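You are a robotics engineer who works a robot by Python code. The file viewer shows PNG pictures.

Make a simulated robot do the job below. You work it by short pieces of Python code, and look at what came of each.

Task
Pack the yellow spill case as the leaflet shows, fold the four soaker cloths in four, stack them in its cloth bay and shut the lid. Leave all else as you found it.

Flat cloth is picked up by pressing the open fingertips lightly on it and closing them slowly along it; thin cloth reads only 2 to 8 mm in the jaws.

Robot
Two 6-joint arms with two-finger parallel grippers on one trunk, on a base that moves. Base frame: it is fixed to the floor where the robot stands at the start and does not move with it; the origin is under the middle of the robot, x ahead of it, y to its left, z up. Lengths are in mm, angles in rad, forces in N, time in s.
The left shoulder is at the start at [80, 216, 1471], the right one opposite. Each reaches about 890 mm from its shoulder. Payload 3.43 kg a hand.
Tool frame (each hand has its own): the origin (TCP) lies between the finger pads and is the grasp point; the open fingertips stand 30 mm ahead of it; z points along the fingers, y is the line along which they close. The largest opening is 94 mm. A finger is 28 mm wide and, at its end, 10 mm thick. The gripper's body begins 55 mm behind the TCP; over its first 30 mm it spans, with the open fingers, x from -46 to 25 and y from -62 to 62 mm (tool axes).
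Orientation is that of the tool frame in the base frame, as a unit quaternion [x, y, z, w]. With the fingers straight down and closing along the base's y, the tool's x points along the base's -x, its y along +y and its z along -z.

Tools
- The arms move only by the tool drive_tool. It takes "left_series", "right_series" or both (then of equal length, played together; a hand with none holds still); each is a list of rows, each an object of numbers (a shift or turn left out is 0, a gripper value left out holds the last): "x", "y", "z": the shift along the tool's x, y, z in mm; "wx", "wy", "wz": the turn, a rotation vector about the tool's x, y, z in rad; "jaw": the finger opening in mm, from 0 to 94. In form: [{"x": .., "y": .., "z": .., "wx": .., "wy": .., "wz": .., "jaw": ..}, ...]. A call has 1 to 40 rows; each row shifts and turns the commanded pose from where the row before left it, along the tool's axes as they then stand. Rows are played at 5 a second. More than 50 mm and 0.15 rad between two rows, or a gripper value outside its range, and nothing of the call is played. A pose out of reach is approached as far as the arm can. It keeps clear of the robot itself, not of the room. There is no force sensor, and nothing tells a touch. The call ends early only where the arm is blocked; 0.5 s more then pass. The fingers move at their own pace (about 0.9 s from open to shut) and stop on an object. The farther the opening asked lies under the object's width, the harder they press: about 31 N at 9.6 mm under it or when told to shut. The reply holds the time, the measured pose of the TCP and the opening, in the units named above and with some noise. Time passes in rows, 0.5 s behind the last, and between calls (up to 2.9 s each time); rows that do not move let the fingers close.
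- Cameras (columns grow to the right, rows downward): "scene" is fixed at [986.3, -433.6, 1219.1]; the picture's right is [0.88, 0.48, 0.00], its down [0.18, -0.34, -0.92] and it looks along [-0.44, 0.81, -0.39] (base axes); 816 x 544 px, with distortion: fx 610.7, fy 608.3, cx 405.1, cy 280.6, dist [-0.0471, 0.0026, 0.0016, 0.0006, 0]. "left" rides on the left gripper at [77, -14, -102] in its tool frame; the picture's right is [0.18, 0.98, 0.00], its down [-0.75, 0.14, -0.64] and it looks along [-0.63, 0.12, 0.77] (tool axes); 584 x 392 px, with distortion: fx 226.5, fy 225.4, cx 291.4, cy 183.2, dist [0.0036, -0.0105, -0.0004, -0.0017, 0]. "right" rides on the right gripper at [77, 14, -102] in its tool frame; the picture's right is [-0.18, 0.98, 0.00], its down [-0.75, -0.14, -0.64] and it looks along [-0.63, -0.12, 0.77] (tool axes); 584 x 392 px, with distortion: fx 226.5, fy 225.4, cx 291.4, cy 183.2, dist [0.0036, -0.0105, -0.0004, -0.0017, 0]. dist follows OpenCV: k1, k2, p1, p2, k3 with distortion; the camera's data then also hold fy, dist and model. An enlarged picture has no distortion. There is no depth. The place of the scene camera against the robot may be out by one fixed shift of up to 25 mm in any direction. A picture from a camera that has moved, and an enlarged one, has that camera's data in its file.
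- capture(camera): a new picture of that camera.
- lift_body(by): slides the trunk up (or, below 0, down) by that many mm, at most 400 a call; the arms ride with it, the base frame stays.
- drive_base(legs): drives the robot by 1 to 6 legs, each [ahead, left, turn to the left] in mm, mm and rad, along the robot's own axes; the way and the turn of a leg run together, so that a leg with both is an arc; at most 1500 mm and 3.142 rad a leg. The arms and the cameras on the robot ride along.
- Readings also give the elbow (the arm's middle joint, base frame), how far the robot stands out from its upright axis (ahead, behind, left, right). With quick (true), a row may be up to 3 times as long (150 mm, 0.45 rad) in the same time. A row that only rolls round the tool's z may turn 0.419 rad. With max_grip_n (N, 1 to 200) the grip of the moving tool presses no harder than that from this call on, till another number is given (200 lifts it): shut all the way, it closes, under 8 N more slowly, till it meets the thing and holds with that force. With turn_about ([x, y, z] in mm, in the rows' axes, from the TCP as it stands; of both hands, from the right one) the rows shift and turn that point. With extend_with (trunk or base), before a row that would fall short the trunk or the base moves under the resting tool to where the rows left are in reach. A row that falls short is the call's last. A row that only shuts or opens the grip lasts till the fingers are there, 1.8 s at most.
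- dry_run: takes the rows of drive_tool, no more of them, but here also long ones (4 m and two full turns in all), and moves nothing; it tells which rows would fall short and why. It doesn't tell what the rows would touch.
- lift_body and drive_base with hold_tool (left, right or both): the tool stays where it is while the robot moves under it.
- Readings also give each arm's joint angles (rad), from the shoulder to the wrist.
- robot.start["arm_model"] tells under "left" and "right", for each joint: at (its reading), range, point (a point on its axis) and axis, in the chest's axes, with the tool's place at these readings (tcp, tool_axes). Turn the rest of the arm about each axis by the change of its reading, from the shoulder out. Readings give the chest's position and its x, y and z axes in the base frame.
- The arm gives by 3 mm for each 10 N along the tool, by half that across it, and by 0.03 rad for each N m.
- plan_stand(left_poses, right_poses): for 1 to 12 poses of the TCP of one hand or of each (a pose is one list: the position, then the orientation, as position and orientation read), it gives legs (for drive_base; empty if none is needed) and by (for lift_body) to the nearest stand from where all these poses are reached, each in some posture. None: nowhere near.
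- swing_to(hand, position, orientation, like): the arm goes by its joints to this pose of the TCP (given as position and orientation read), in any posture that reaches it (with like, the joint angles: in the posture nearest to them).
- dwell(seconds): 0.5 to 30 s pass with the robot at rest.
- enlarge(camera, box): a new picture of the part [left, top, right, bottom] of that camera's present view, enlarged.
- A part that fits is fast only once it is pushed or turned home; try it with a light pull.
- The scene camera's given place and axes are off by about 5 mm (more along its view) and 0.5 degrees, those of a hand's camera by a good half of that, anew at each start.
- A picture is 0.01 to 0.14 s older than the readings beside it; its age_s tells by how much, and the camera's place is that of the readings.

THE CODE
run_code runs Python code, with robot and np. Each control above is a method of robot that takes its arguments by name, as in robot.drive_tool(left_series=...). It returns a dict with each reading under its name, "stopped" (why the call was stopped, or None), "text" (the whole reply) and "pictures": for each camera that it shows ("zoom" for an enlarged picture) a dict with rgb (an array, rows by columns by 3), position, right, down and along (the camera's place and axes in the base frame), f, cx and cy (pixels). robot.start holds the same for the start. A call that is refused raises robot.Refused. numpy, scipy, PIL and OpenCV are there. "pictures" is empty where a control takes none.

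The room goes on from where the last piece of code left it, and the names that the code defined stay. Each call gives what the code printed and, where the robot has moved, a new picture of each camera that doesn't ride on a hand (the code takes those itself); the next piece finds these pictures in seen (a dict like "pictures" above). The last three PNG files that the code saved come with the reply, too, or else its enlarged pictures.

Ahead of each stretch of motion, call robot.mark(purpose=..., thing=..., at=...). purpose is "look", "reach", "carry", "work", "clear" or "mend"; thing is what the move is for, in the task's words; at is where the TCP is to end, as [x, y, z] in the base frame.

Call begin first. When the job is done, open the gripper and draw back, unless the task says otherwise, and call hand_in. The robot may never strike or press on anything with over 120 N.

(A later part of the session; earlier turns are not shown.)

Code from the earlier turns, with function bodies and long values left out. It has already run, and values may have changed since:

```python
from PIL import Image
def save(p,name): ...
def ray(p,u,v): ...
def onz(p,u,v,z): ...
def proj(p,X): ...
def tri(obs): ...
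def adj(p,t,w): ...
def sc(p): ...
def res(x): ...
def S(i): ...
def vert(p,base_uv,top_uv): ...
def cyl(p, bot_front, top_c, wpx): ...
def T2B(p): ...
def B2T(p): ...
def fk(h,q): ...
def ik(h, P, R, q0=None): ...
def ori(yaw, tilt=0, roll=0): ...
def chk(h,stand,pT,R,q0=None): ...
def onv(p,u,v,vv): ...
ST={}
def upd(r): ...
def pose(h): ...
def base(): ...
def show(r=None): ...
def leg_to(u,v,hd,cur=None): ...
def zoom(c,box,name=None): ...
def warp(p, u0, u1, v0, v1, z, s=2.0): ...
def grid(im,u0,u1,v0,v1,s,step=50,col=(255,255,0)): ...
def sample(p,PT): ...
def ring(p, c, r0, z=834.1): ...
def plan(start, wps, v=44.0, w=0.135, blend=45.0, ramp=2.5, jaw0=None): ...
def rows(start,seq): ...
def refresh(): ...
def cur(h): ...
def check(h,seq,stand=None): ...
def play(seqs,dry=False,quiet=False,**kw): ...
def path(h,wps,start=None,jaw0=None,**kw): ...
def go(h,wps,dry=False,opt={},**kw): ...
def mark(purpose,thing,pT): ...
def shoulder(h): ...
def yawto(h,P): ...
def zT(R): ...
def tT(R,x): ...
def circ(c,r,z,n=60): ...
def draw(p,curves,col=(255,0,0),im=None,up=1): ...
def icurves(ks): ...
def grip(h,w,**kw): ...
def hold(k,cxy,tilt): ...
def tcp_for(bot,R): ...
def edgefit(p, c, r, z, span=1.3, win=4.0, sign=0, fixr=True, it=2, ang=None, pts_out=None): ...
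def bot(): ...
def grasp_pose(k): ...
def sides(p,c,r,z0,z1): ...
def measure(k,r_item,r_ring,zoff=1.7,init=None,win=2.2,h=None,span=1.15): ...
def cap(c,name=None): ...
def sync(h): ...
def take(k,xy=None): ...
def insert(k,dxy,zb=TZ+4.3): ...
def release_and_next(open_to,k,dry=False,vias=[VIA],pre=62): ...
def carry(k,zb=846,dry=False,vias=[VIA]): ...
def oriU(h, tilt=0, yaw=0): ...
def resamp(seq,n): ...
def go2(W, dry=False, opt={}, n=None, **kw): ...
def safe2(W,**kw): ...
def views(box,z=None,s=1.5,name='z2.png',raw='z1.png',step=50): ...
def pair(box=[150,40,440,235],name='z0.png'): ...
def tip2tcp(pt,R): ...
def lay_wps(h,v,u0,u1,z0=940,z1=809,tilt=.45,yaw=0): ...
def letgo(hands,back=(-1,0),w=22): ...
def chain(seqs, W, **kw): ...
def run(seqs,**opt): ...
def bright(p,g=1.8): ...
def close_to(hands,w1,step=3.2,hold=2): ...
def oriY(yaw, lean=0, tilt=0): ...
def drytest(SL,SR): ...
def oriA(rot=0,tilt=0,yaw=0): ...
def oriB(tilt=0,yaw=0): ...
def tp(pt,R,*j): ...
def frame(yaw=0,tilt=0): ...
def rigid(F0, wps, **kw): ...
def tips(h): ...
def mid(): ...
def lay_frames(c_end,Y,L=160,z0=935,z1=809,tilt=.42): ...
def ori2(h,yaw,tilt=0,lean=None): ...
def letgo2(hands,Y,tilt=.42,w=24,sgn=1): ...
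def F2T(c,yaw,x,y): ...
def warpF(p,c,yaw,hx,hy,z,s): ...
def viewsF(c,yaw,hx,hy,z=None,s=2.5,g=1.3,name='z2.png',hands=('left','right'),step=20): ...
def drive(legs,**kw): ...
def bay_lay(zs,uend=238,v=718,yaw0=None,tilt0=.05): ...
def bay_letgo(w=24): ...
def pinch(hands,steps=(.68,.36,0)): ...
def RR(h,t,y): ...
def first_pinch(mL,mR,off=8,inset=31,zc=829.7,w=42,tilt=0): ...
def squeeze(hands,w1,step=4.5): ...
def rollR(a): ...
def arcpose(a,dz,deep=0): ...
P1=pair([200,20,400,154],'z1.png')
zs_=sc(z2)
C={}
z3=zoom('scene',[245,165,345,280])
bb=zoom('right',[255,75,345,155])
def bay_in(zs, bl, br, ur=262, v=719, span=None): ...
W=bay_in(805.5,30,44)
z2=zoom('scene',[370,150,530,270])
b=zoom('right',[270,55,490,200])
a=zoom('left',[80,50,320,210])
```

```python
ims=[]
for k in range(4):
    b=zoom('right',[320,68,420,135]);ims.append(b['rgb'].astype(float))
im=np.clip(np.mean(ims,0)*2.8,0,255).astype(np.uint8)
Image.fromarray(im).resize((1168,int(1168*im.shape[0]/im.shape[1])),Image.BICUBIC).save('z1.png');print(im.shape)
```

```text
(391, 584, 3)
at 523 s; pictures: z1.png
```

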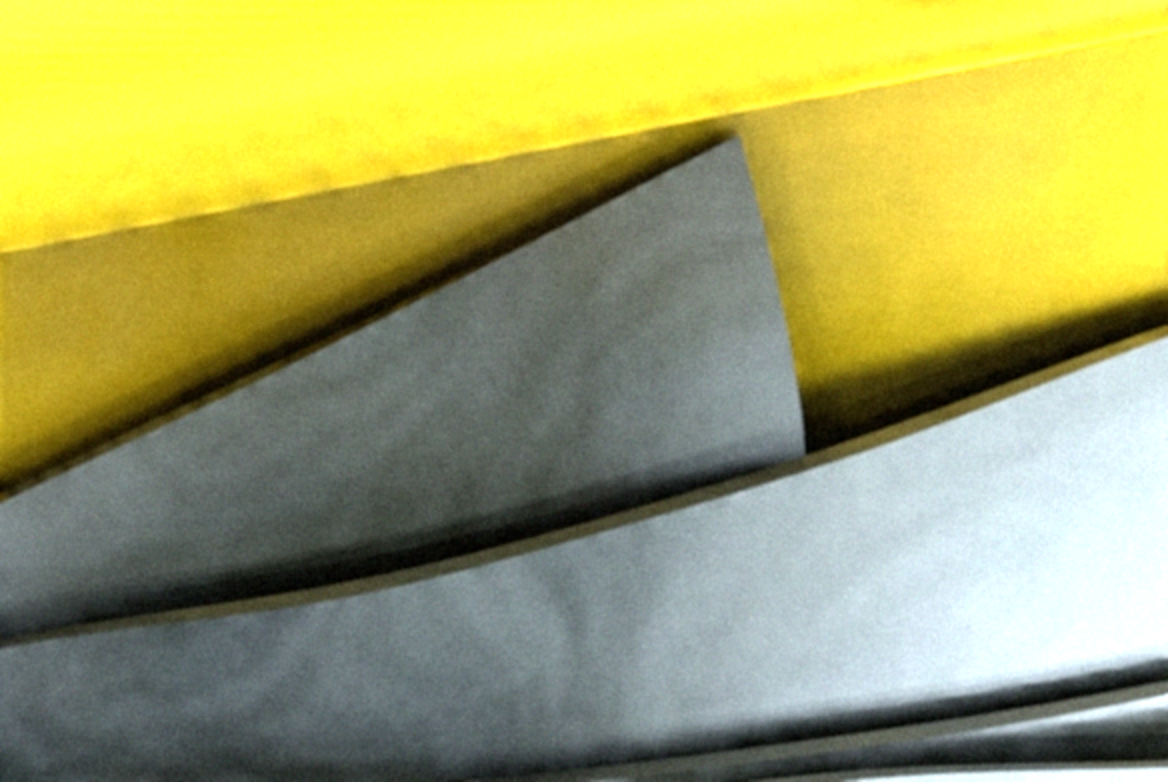

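```python
mark('mend','grey soaker cloth',[226,771,844])
def bay_path(pts,dl=0,dz=0,v=719,sp=52):
    # pts: (u,z,tilt,k) of the mid tips; k blends the lead of the left hand (k=1) and its height offset (k=0)
    W={}
    for h,sg in(('left',1),('right',-1)):
        W[h]=[tp(np.array([u+sg*k*dl/2,v+sg*sp,z+sg*(1-k)*dz/2]),ori2(h,0,t,0),0) for u,z,t,k in pts]
    return W
W=bay_path([(190,860,0,.7),(110,965,.04,0),(60,980,.06,0),(2,975,.07,0),(15,925,.05,0),(46,878,.02,.3),(84,871,0,1),(110,836,0,1),(138,818,0,1),(222,815,0,1)],dl=8,dz=6)
safe2(W,v=22,blend=22)
ps=views((40,330,600,840),z=809,s=2)
b=zoom('right',[270,55,490,200]);Image.fromarray(bright(b,2.6)).resize((876,int(876*b['rgb'].shape[0]/b['rgb'].shape[1]))).save('z0.png')
```

```text
left 30 ([0.0, 0.1, 226.57, 1131.3], [-0.38, 0.39, 0.0, 0.9, 0.0, -1.29, -1.19])
right 30 ([0.0, 0.12, 228.36, 1131.16], [-0.35, 0.33, 0.0, 0.99, 0.0, -1.32, -1.22])
left t 530.6 at [226.  773.  844.9] err [-0.   2.  -0.1] rot [-0.005 -0.004 -0.002] jaw 6.0 zs 1495.3
right t 530.6 at [218.8 668.  845.2] err [0.8 1.  0.2] rot [-0.003 -0.005  0.003] jaw 7.2 zs 1495.3
at 532 s; pictures: scene, z1.png, z2.png, z0.png
```

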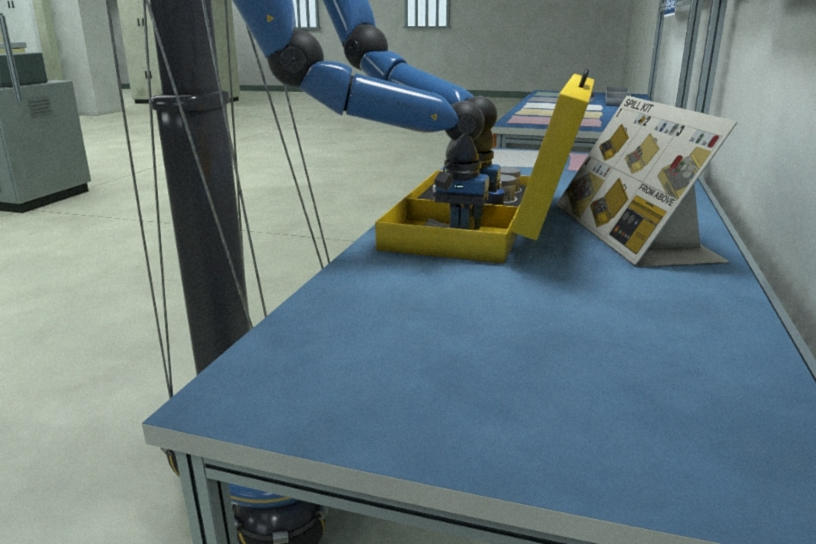

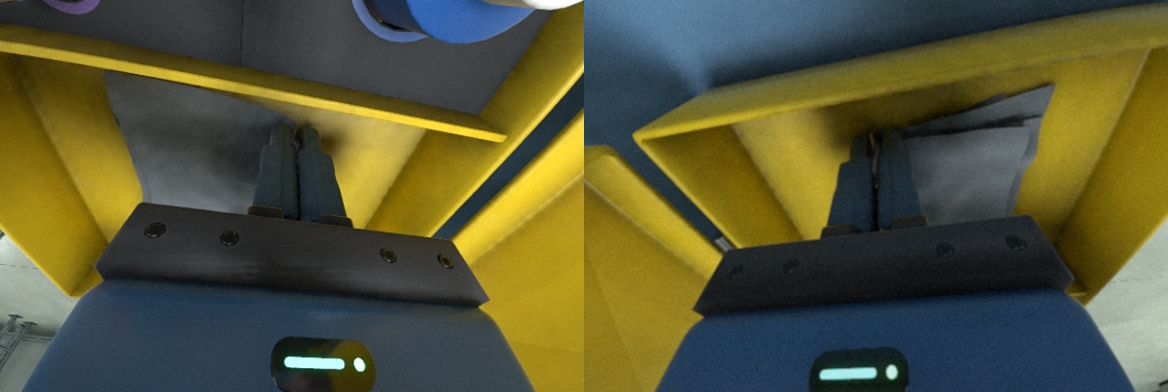

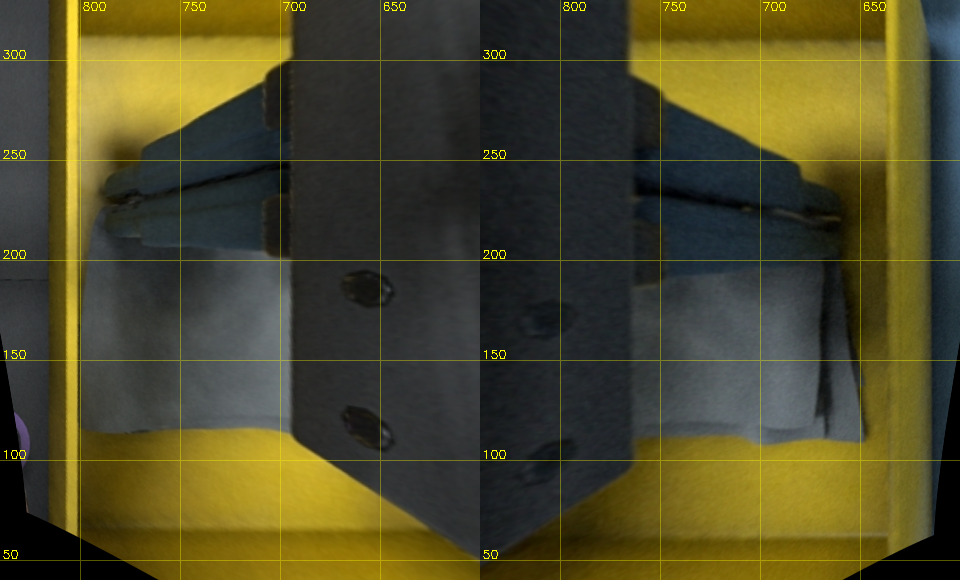

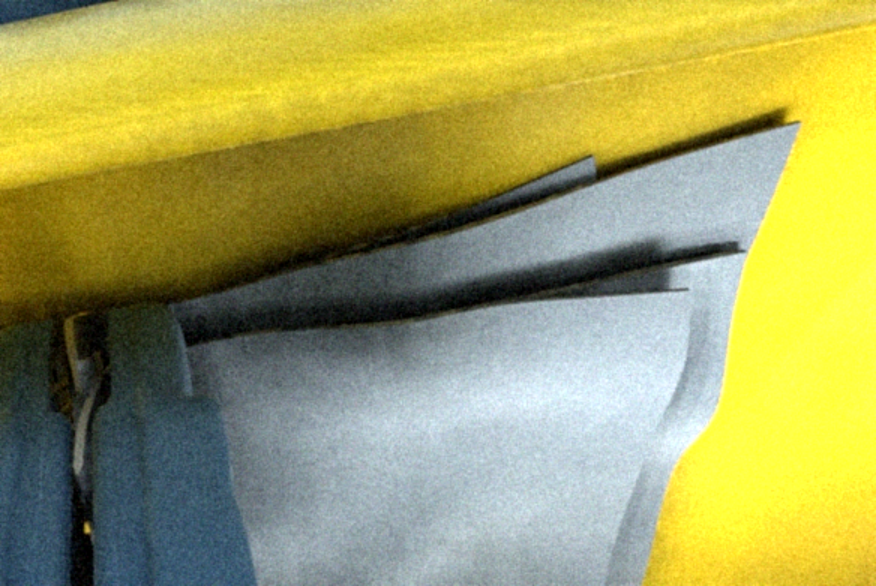

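```python
mark('clear','grey soaker cloth',[200,800,960])
def bay_release(n=1.,w=20):
    s={}
    for h in('left','right'):
        p,R=cur(h);s[h]=[(p+[a*n,0,b],R,w) for a,b in((0,1.5),(2,2.5),(7,3.5),(18,5),(30,7),(41,9),(47,16),(48,36))]
    return s
s=bay_release()
W={'left':[([262,780,925],oriU('left'),24),([200,815,965],oriU('left'),42)],'right':[([256,660,925],oriU('right'),24),([200,625,965],oriU('right'),42)]}
run(chain(s,W,v=34))
ps=views((40,330,600,840),z=812,s=2)
z2=zoom('scene',[370,170,530,270]);Image.fromarray(bright(z2,1.5)).save('z0.png')
```

```text
left 15 ([0.0, 0.25, 258.24, 1147.58], [-0.31, 0.2, 0.0, 1.56, 0.0, -1.76, -1.27])
right 14 ([0.0, 0.24, 259.41, 1145.69], [-0.27, 0.18, 0.0, 1.58, 0.0, -1.76, -1.3])
left t 537.1 at [200.8 816.5 964.6] err [ 0.8  1.5 -0.4] rot [-0.003  0.    -0.   ] jaw 42.0 zs 1495.3
right t 537.1 at [200.1 625.7 965. ] err [ 0.1  0.7 -0. ] rot [-0.002 -0.004  0.003] jaw 42.4 zs 1495.3
at 537 s; pictures: scene, z1.png, z2.png, z0.png
```

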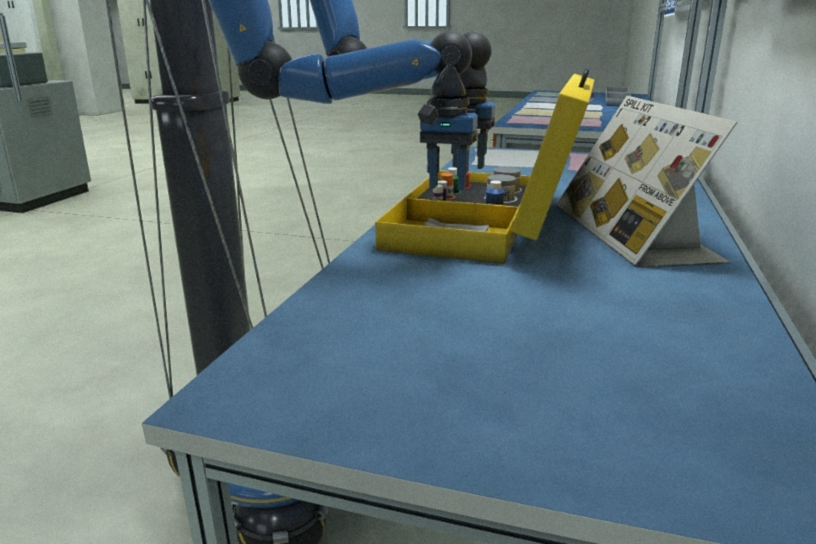

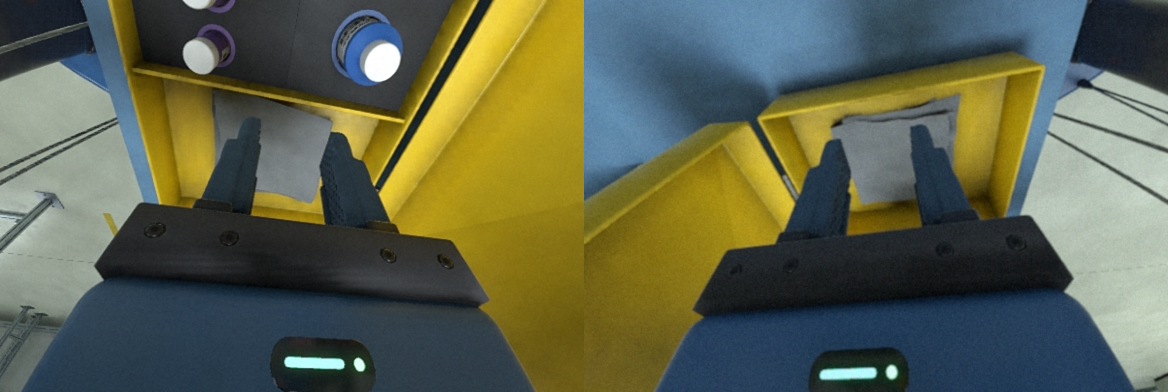

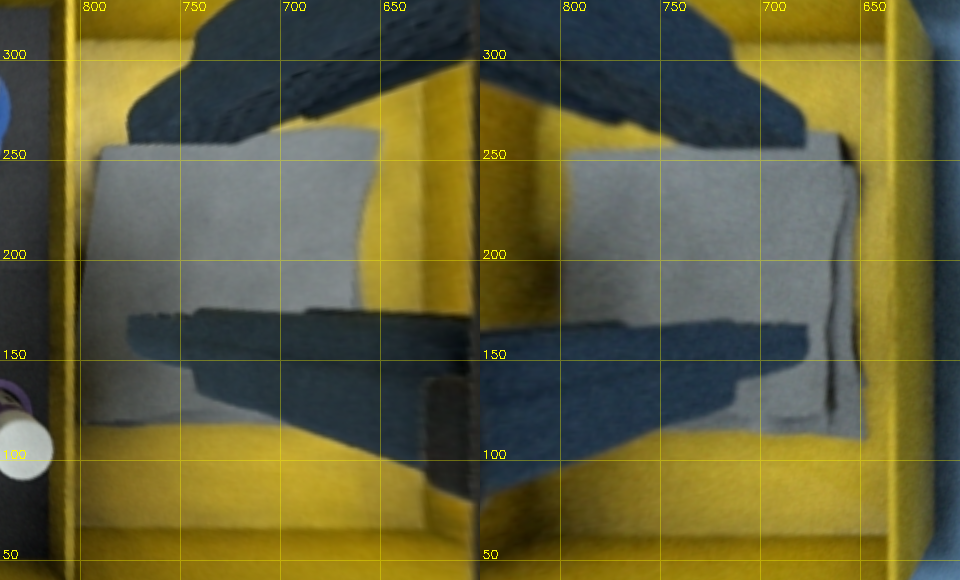

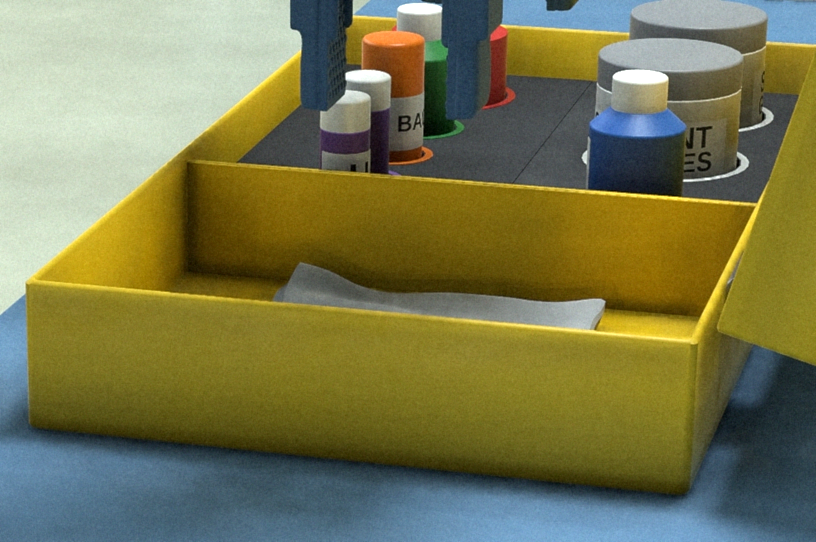

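```python
mark('reach','white soaker cloth',[185,1725,965])
drive([leg_to(-280,1560,0.14)])
ps=views((0,420,1400,1820),s=1.3)
```

```text
t 542.5 stopped None
left [ 183.  1737.9  964.2] z [-0.    -0.006 -1.   ] y [ 0.989  0.146 -0.001] jaw 42.0 q [-0.304, 0.197, 0.0, 1.56, 0.003, -1.756, -1.271]
right [ 210.3 1548.9  965.1] z [ 0.006 -0.003 -1.   ] y [-0.989 -0.151 -0.005] jaw 42.4 q [-0.272, 0.178, 0.0, 1.587, -0.003, -1.761, -1.299]
base [-284.816 1578.681    0.151 1495.3  ]
at 542 s; pictures: scene, z1.png, z2.png
```

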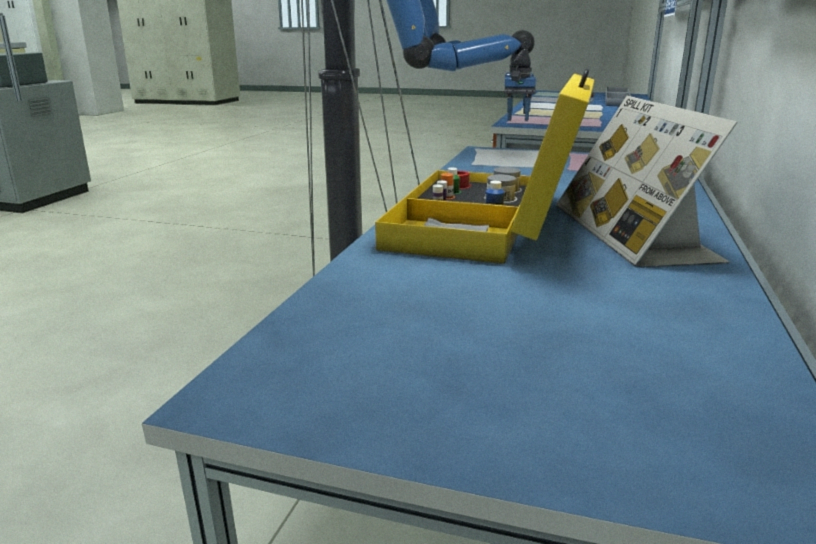

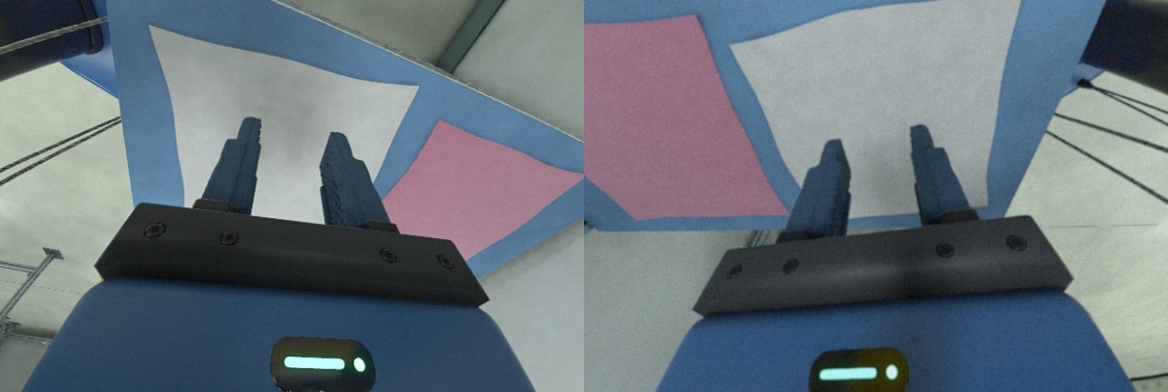

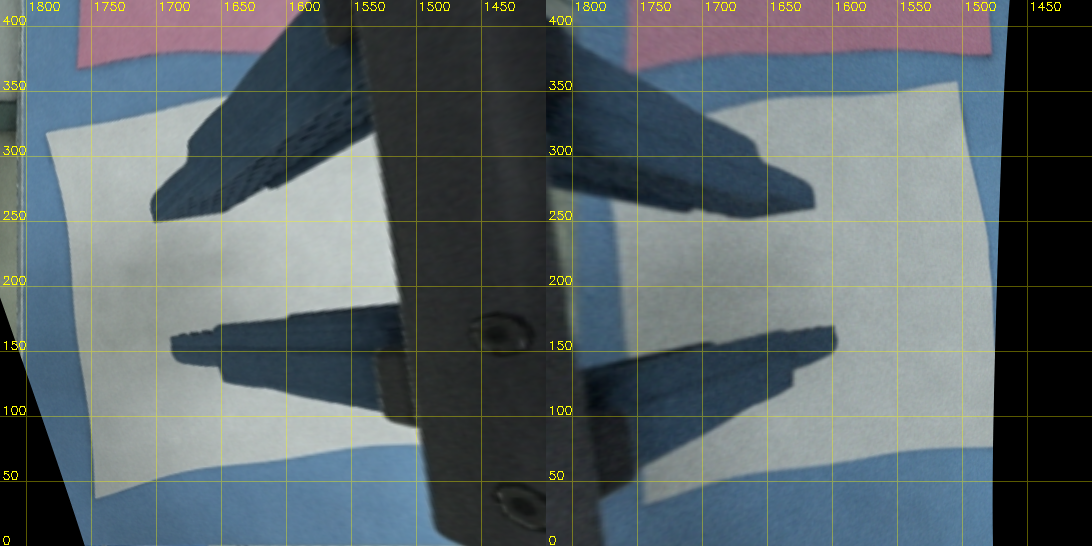

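```python
viewsF((200,1620),0.14,170,170,z=802,s=2.2,g=1.0)
```

```text
at 542 s; pictures: z2.png
```

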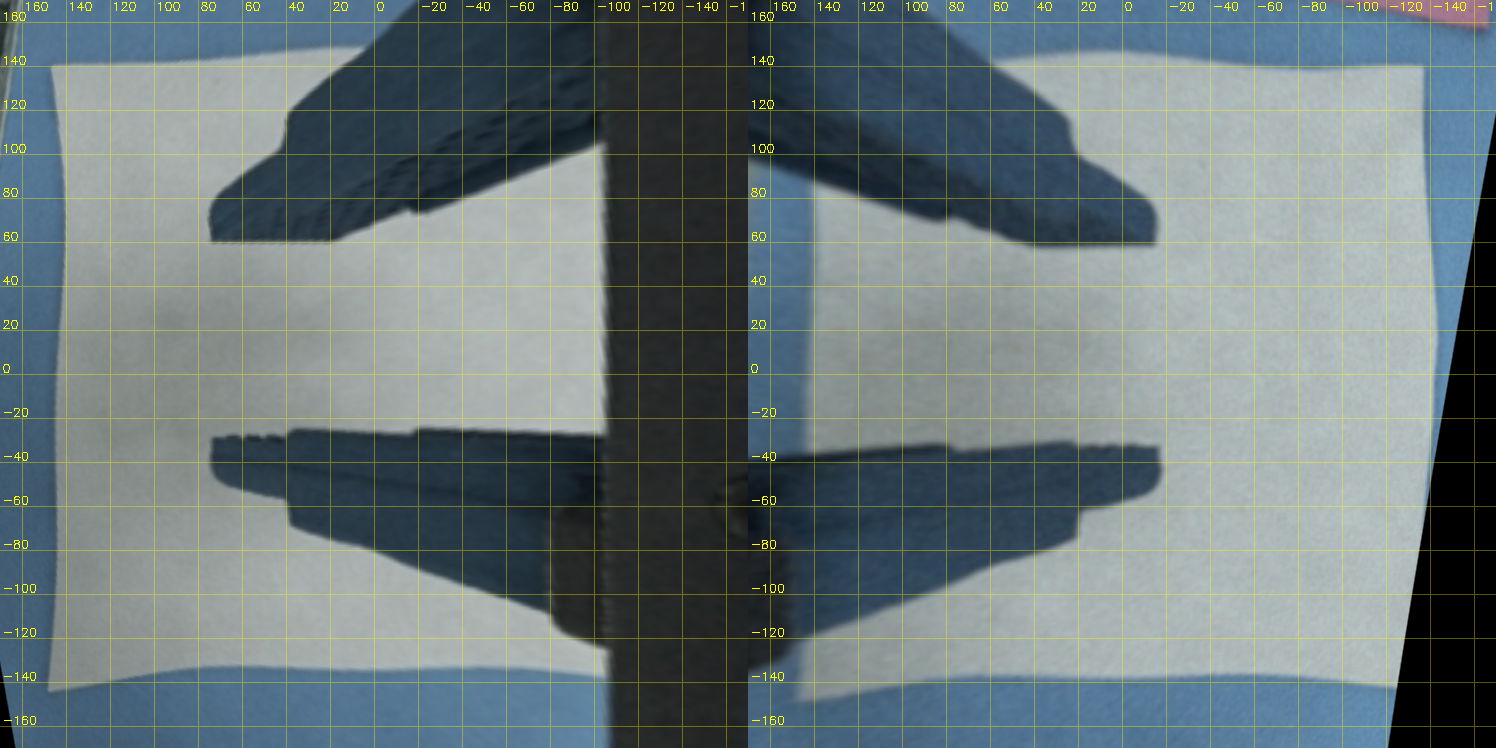

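```python
Y1=0.14;c=(200,1620)
P={'left':F2T(c,Y1,-6,115),'right':F2T(c,Y1,-6,-114)};print(P)
mark('reach','white soaker cloth',np.r_[P['left'],830])
W={h:[(np.r_[P[h],862],ori2(h,Y1,0,0),42),(np.r_[P[h],829.7],ori2(h,Y1,0,0),42)] for h in P}
safe2(W,v=28)
pinch(['left','right'])
print(ST['left_gripper_width'],ST['right_gripper_width'])
P1=pair([200,60,400,194],'z1.png')
```

```text
{'left': array([ 178.01124584, 1733.03758088]), 'right': array([ 209.96661909, 1506.27811774])}
left 8 ([0.0, 0.27, 257.18, 1146.91], [-0.32, 0.25, 0.0, 1.06, 0.0, -1.31, -1.26])
right 8 ([0.0, 0.26, 258.35, 1143.03], [-0.17, 0.19, 0.0, 1.14, -0.0, -1.33, -1.39])
left t 544.4 at [ 177.9 1732.   831.9] err [-0.1 -1.1  2.2] rot [-0.002 -0.004 -0.   ] jaw 42.0 zs 1495.5
right t 544.4 at [ 210.3 1506.1  831.5] err [ 0.4 -0.2  1.8] rot [-0.001 -0.001 -0.   ] jaw 42.4 zs 1495.5
left t 546.7 at [ 178.3 1731.4  831.9] err [ 0.3 -1.7  2.2] rot [-0.    -0.006 -0.   ] jaw 2.8 zs 1495.3
right t 546.7 at [ 210.3 1505.9  831.6] err [ 0.3 -0.4  1.9] rot [ 0.003 -0.003 -0.   ] jaw 2.4 zs 1495.3
2.8 2.4
at 547 s; pictures: scene, z1.png
```

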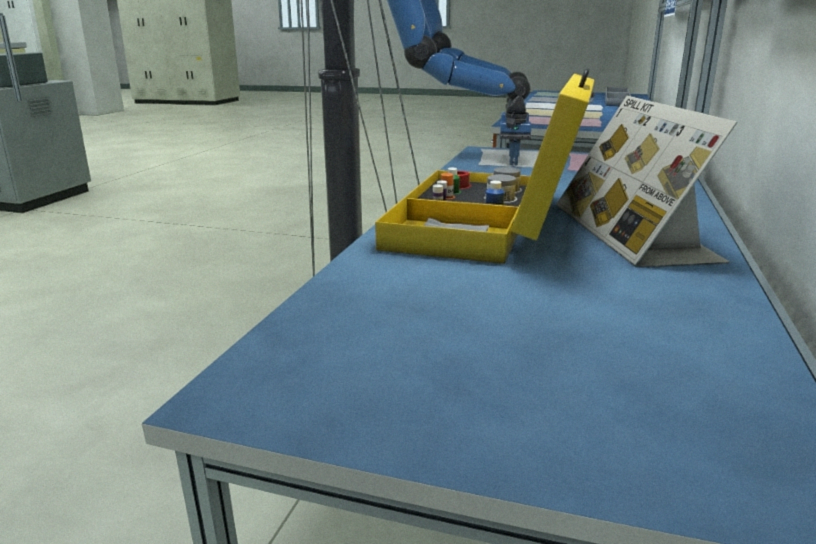

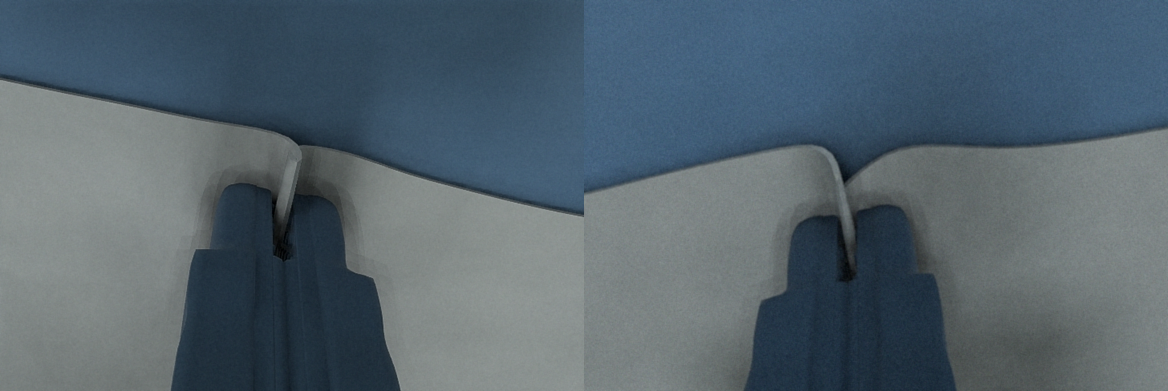

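```python
YA=-0.95;nA=np.array([np.cos(YA),np.sin(YA)]);cA=np.array([180,1570.])+56*nA;print(cA)
def lay_fwd(c_end,Y,L=160,z0=948,z1=809):
    d=np.array([np.cos(Y),np.sin(Y)]);c=np.array(c_end,float)
    return [(np.r_[c-d*L,z0],frame(Y)),(np.r_[c-d*(L-28),z0-26],frame(Y)),(np.r_[c-d*(L*.5),z1+55],frame(Y,-.04)),(np.r_[c-d*22,z1+5],frame(Y,-.1)),(np.r_[c,z1],frame(Y,-.1))]
fr=lay_fwd(cA,YA)
mark('work','white soaker cloth',[213,1720,978])
m=mid()
run(rigid((m,frame(Y1)),[(m+[-6,0,75],frame(Y1-.12)),fr[0]],v=30))
drive([leg_to(-215,1520,0.0)],hold_tool='both')
P1=pair([200,0,400,134],'z1.png')
S=rigid((mid(),frame(YA)),fr[1:],v=20,blend=25);d=play(S,dry=True);print(d['text'][:300])
```

```text
[ 212.57425301 1524.44873173]
left 13 ([0.0, 0.25, 258.85, 1147.55], [-0.33, 0.29, 0.0, 1.47, 0.0, -1.76, -2.34])
right 13 ([0.0, 0.16, 230.02, 1131.16], [-0.66, -0.17, 0.0, 2.01, 0.0, -1.85, 0.19])
left t 549.7 at [ 213.  1719.8  978.4] err [ 0.4 -1.4  0.4] rot [ 0.003 -0.003  0.001] jaw 2.8 zs 1495.3
right t 549.7 at [  27.  1586.7  978. ] err [ 0.6 -1.3 -0. ] rot [ 0.006  0.001 -0.001] jaw 2.4 zs 1495.3
t 552.1 stopped None
left [ 212.5 1717.4  978.2] z [ 0.001  0.006 -1.   ] y [ 0.583 -0.813 -0.005] jaw 2.8 q [-0.087, 0.017, 0.0, 1.826, -0.007, -1.841, -2.45]
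right [  26.5 1584.9  978.2] z [-0.001  0.006 -1.   ] y [-0.577  0.817  0.006] jaw 2.4 q [-1.009, -0.089, 0.0, 1.941, 0.003, -1.847, 0.412]
base [-222.587 1524.656    0.015 1495.3  ]
left 14 ([0.0, 0.17, 245.39, 1134.03], [-0.37, 0.55, 0.0, 0.6, -0.07, -1.24, -2.14])
right 14 ([0.0, 0.17, 227.94, 1131.16], [-0.42, -0.12, 0.0, 1.52, 0.11, -1.42, -0.19])
every row is in reach
at 553 s; pictures: scene, z1.png
```

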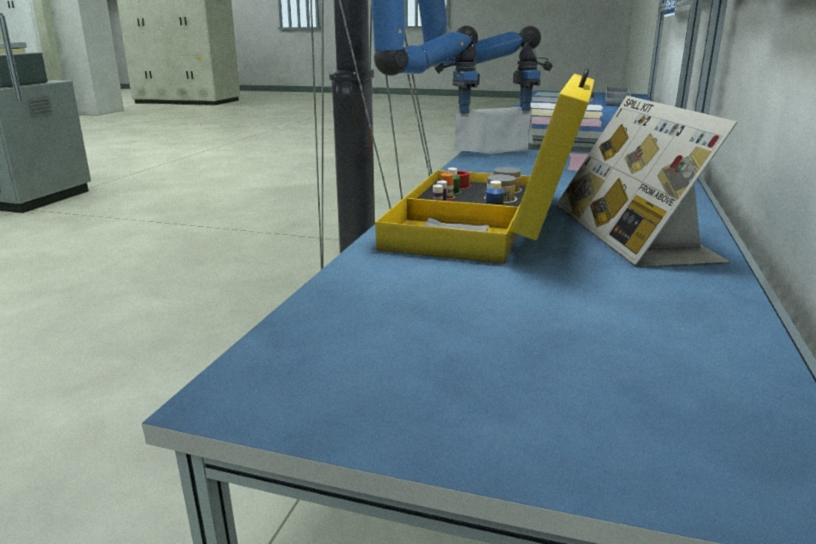

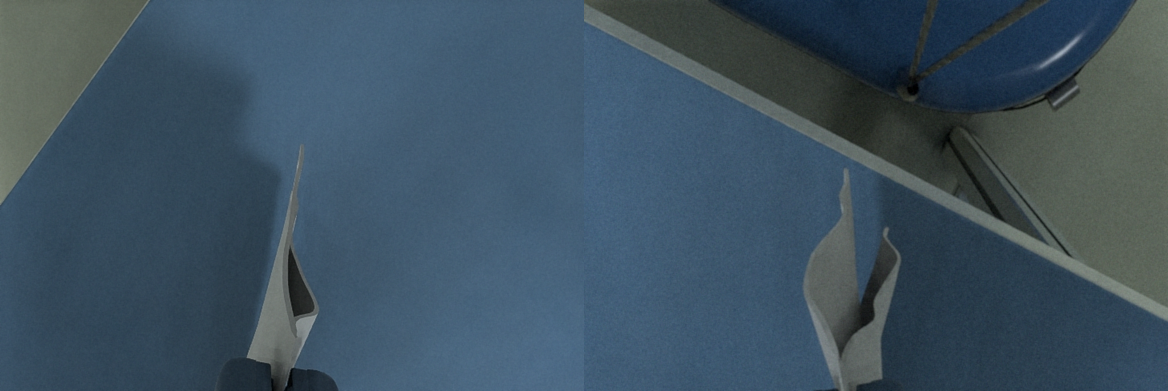

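```python
mark('work','white soaker cloth',[307,1589,839])
run(S)
def letgo_fwd(Y,w=22,tilt=-.1):
    d=np.array([np.cos(Y),np.sin(Y),0]);s={}
    for h in('left','right'):
        p,R=cur(h);t=tips(h);loc=frame(Y,tilt).inv()*R
        s[h]=[tp(t+d*a+[0,0,b],frame(Y,tilt*f)*loc,w) for a,b,f in((0,2,1),(1,3,1),(5,4,.8),(14,7,.5),(23,15,.2),(26,38,0))]
    return s
Y2=YA+np.pi/2
s=letgo_fwd(YA)
W={'left':[([265,1612,905],ori2('left',-.35,0,0),36),([138,1630,900],ori2('left',Y2,0,0),42)],
   'right':[([165,1460,905],ori2('right',-.35,0,0),36),([216,1520,900],ori2('right',Y2,0,0),42)]}
mark('reach','white soaker cloth',[138,1630,900])
run(chain(s,W,v=36))
c2=(180,1570)
viewsF(c2,Y2,170,110,z=803,s=2.4,g=1.2)
Image.fromarray(np.hstack([cap(h)['rgb'] for h in('left','right')])).save('z1.png')
```

```text
left 14 ([0.0, 0.17, 245.39, 1134.03], [-0.37, 0.55, 0.0, 0.6, -0.07, -1.24, -2.14])
right 14 ([0.0, 0.17, 227.94, 1131.16], [-0.42, -0.12, 0.0, 1.52, 0.11, -1.42, -0.19])
left t 556.4 at [ 306.9 1588.8  839.6] err [-0.4  0.6  0.8] rot [-0.001 -0.004  0.003] jaw 2.8 zs 1495.3
right t 556.4 at [ 120.8 1456.3  839.3] err [-0.6  0.8  0.4] rot [ 0.002 -0.006 -0.   ] jaw 2.4 zs 1495.3
left 21 ([0.0, 0.4, 229.85, 1131.25], [-0.39, -0.14, 0.0, 1.74, 0.0, -1.6, -0.57])
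right 21 ([0.0, 0.4, 229.0, 1131.16], [-0.51, 0.16, 0.0, 1.4, 0.0, -1.56, -1.66])
left t 561.2 at [ 137.4 1631.   899.9] err [-0.6  1.  -0.1] rot [ 0.002 -0.004  0.003] jaw 42.0 zs 1495.3
right t 561.2 at [ 215.3 1521.1  900.3] err [-0.7  1.1  0.3] rot [-0.004  0.    -0.003] jaw 42.4 zs 1495.3
at 561 s; pictures: scene, z2.png, z1.png
```

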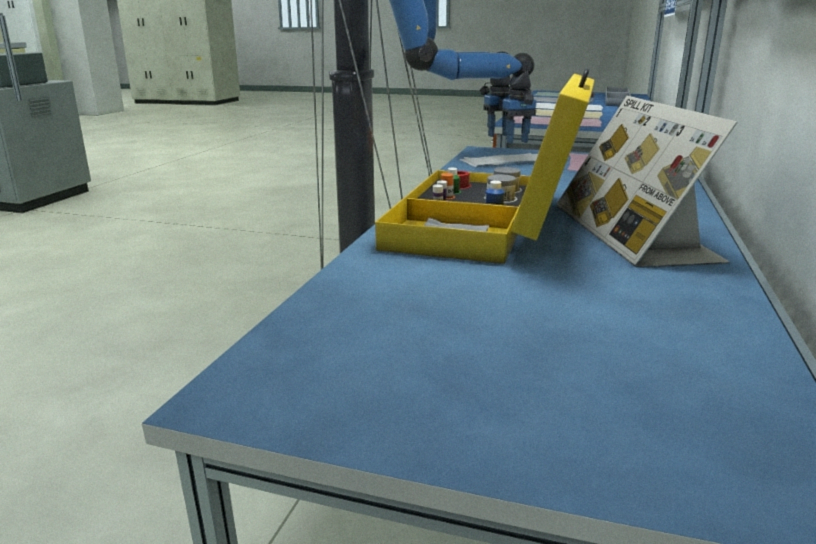

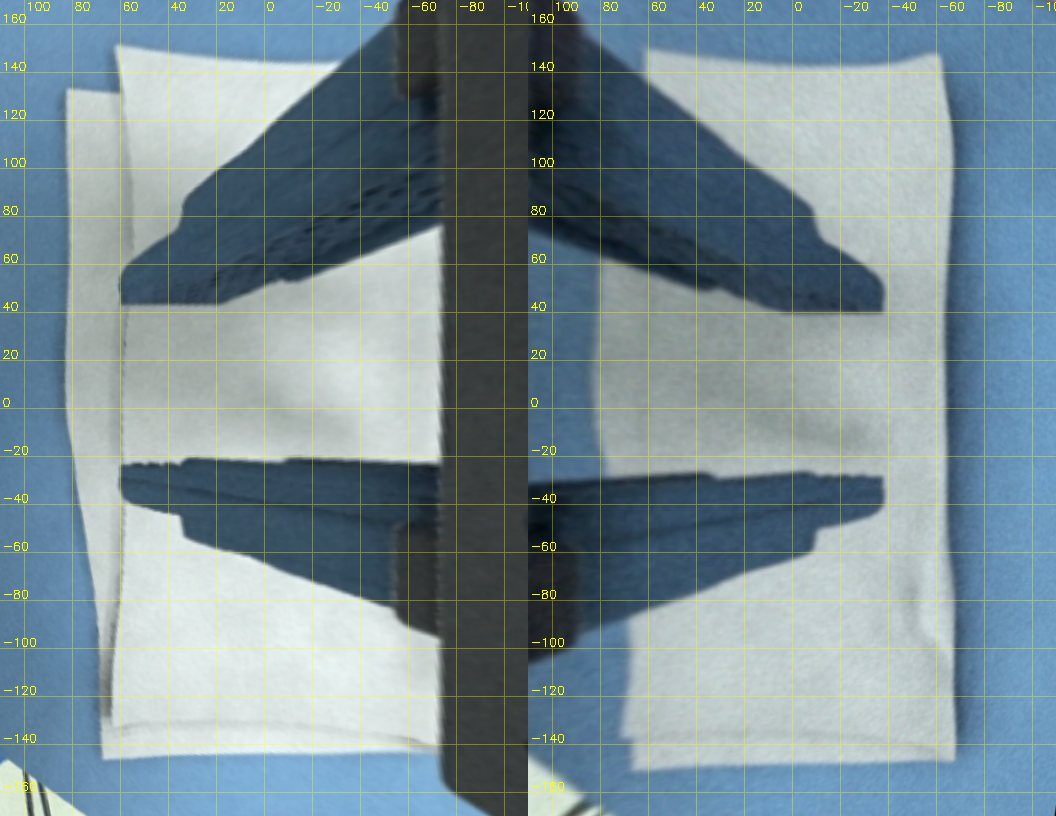

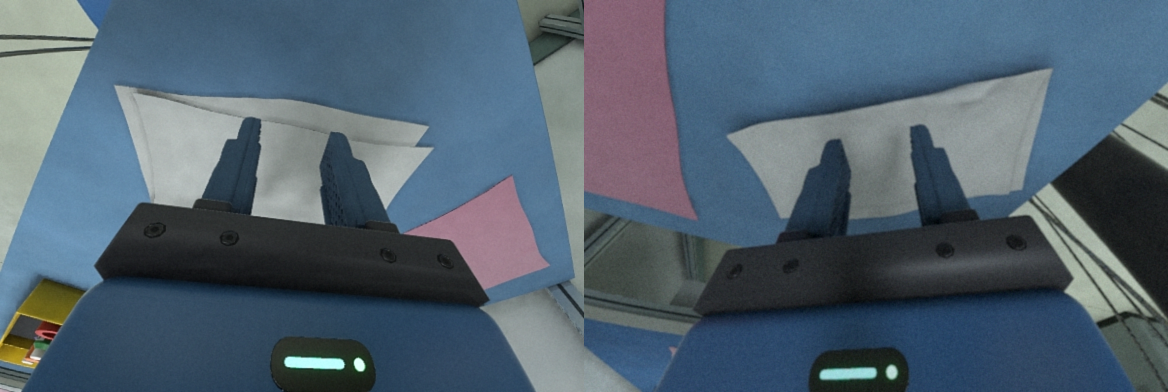

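```python
P={'left':np.r_[F2T(c2,Y2,-4,78),829.7],'right':np.r_[F2T(c2,Y2,-2,-45),830.4]}
mark('reach','white soaker cloth',P['left'])
W={h:[(P[h]+[0,0,25],ori2(h,Y2,0,0),42),(P[h],ori2(h,Y2,0,0),42)] for h in P}
safe2(W,v=22)
mark('work','white soaker cloth',P['left'])
pinch(['left','right'])
P1=pair([200,60,400,194],'z1.png');Image.fromarray(np.hstack([bright(p,1.4) for p in P1])).save('z1.png')
```

```text
left 6 ([0.0, 0.42, 230.16, 1131.29], [-0.4, -0.12, 0.0, 1.5, 0.0, -1.38, -0.57])
right 6 ([0.0, 0.45, 232.38, 1143.86], [-0.56, 0.2, 0.0, 1.12, 0.0, -1.33, -1.62])
left t 562.9 at [ 131.4 1631.4  831.7] err [-0.   0.3  2. ] rot [ 0.003 -0.007  0.001] jaw 42.0 zs 1495.4
right t 562.9 at [ 204.5 1532.9  832.2] err [-0.1  0.7  1.8] rot [-0.006 -0.001 -0.003] jaw 42.4 zs 1495.4
left t 565.3 at [ 131.4 1631.5  831.7] err [0.  0.4 2. ] rot [-0.004 -0.002 -0.003] jaw 2.4 zs 1495.3
right t 565.3 at [ 204.5 1533.   832.6] err [-0.   0.8  2.2] rot [-0.002 -0.006 -0.003] jaw 4.0 zs 1495.3
at 565 s; pictures: scene, z1.png
```

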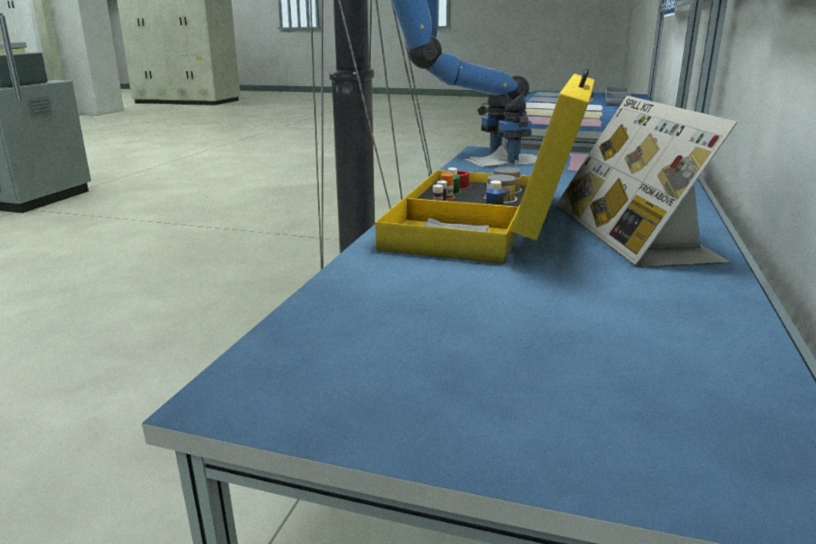

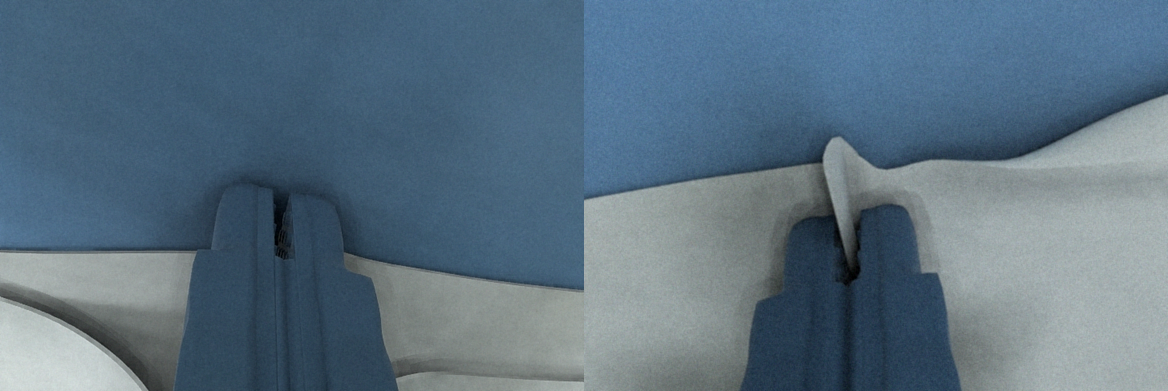

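```python
b0=base();mark('carry','white soaker cloth',[b0[0]+285,b0[1]+60,1005])
m=mid()
run(rigid((m,frame(Y2)),[(m+[-4,0,90],frame(Y2-.05)),([120,1552,960],frame(.3,.03)),([b0[0]+285,b0[1]+4,975],frame(b0[2],.06))],v=28))
P1=pair([200,20,400,154],'z1.png');Image.fromarray(np.hstack([bright(p,1.4) for p in P1])).save('z1.png')
z2=zoom('scene',[410,75,530,165]);Image.fromarray(bright(z2,1.4)).save('z0.png')
```

```text
left 11 ([0.0, 0.14, 230.18, 1131.3], [-0.68, -0.29, 0.0, 2.2, -0.04, -1.87, -0.9])
right 11 ([0.0, 0.14, 225.09, 1131.2], [-0.67, -0.28, 0.0, 2.2, -0.04, -1.87, -0.91])
left t 567.9 at [  57.  1591.8 1004.6] err [-0.1  1.   0.1] rot [0.004 0.001 0.004] jaw 2.0 zs 1495.3
right t 567.9 at [  61.1 1469.1 1006. ] err [0.1 1.2 0.6] rot [ 0.001 -0.001 -0.   ] jaw 3.6 zs 1495.3
at 570 s; pictures: scene, z1.png, z0.png
```

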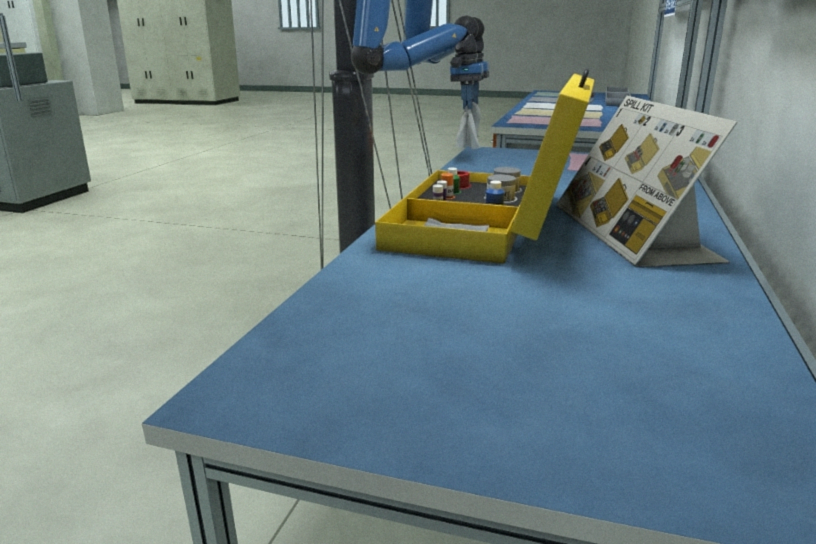

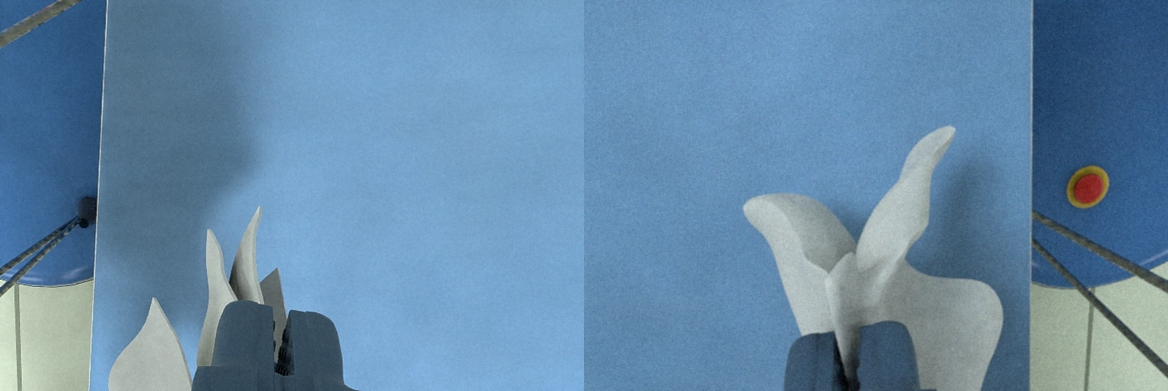

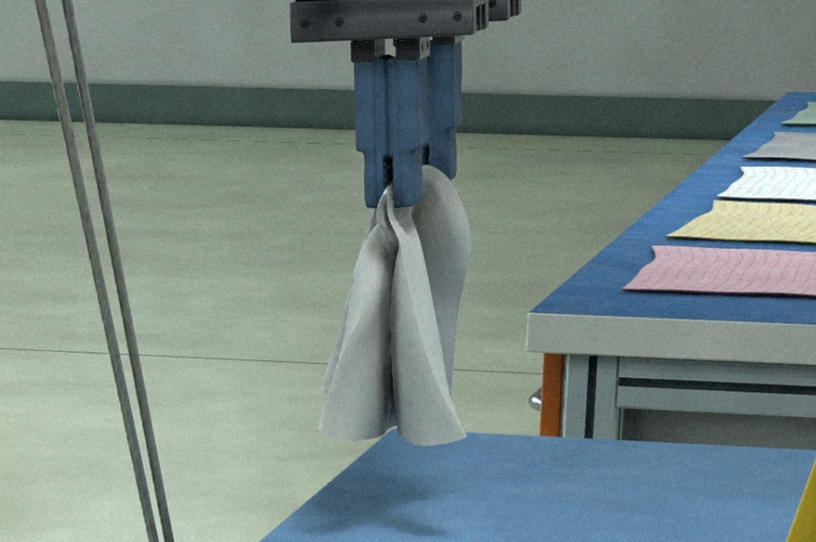

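```python
mark('carry','white soaker cloth',[0,790,1005])
drive([leg_to(-285,728,0.0)])
P1=pair([200,20,400,154],'z1.png');Image.fromarray(np.hstack([bright(p,1.4) for p in P1])).save('z1.png')
z2=zoom('scene',[285,135,435,245]);Image.fromarray(bright(z2,1.3)).save('z0.png')
```

```text
t 575.3 stopped None
left [  -9.4  782.6 1004.3] z [ 0.06   0.002 -0.998] y [ 0.998 -0.009  0.06 ] jaw 2.0 q [-0.688, -0.29, 0.0, 2.201, -0.042, -1.869, -0.899]
right [  -8.2  660.1 1005.9] z [ 0.06  -0.    -0.998] y [-0.998  0.006 -0.06 ] jaw 3.6 q [-0.682, -0.283, 0.0, 2.203, -0.04, -1.873, -0.904]
base [-290.42   722.926   -0.008 1495.3  ]
at 577 s; pictures: scene, z1.png, z0.png
```

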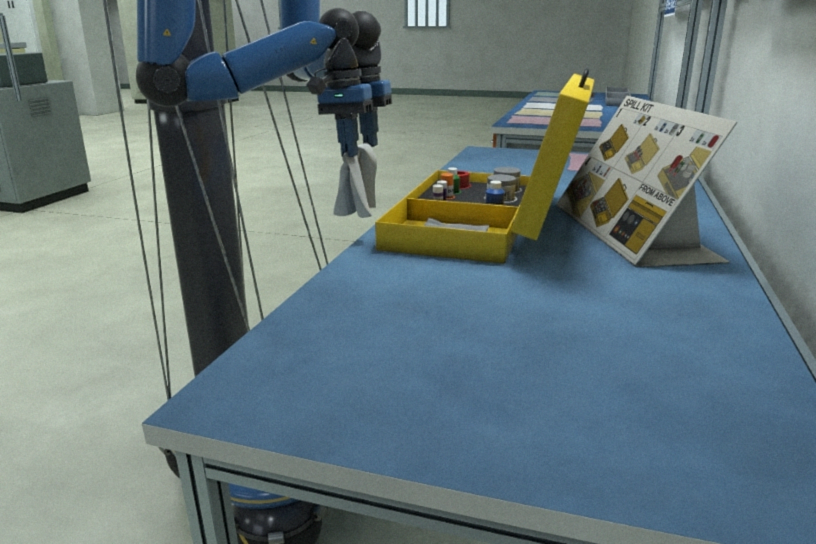

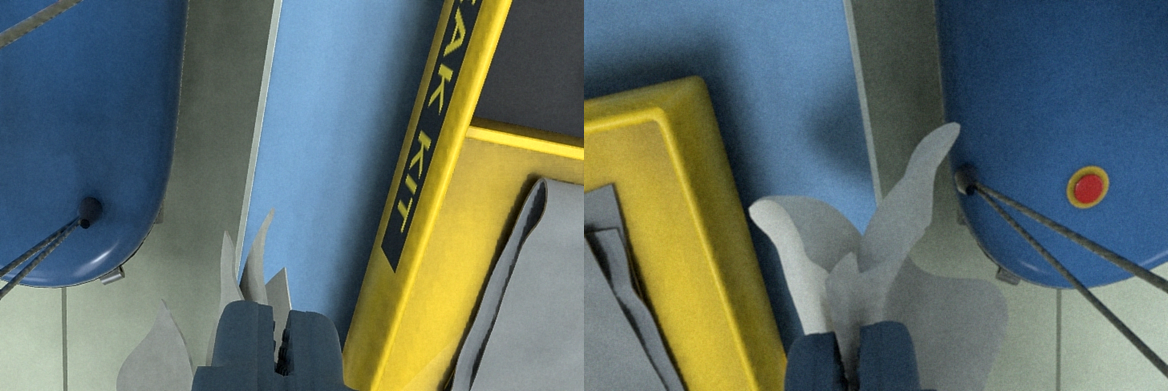

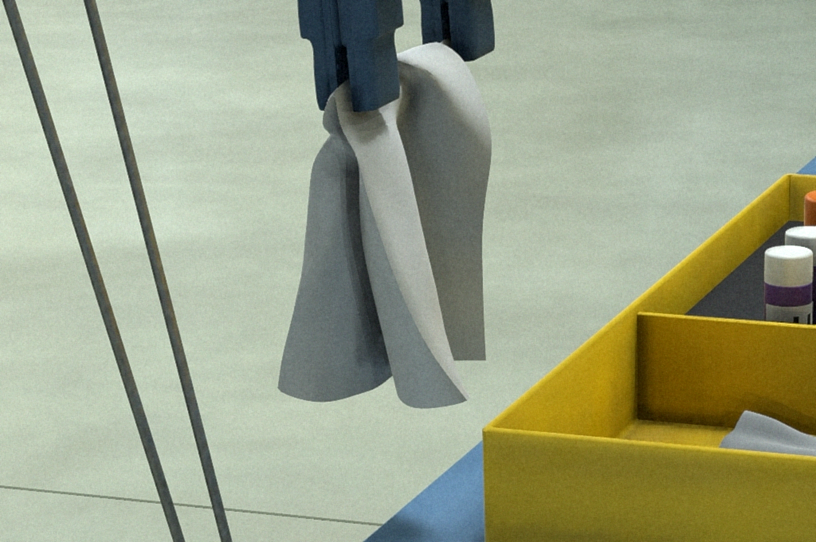

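```python
mark('carry','white soaker cloth',[232,790,859])
W=bay_path([(22,945,.05,0),(50,890,.02,.3),(86,880,0,1),(165,868,0,1),(212,839,0,1),(232,829,0,1)],dl=0,dz=0,v=727,sp=62)
safe2(W,v=19,blend=22)
ps=views((40,330,600,840),z=820,s=2)
z2=zoom('scene',[370,150,530,270]);Image.fromarray(bright(z2,1.3)).save('z0.png')
```

```text
left 19 ([0.0, 0.15, 228.97, 1131.31], [-0.32, 0.37, 0.0, 0.98, 0.0, -1.35, -1.25])
right 19 ([0.0, 0.14, 228.12, 1131.16], [-0.35, 0.39, 0.0, 0.95, 0.0, -1.34, -1.23])
left t 581.2 at [231.6 789.1 858.5] err [-0.4  0.1 -0.5] rot [0.002 0.001 0.003] jaw 2.0 zs 1495.3
right t 581.2 at [231.9 665.4 859.4] err [-0.1  0.4  0.4] rot [ 0.003 -0.    -0.002] jaw 4.0 zs 1495.3
at 581 s; pictures: scene, z1.png, z2.png, z0.png
```

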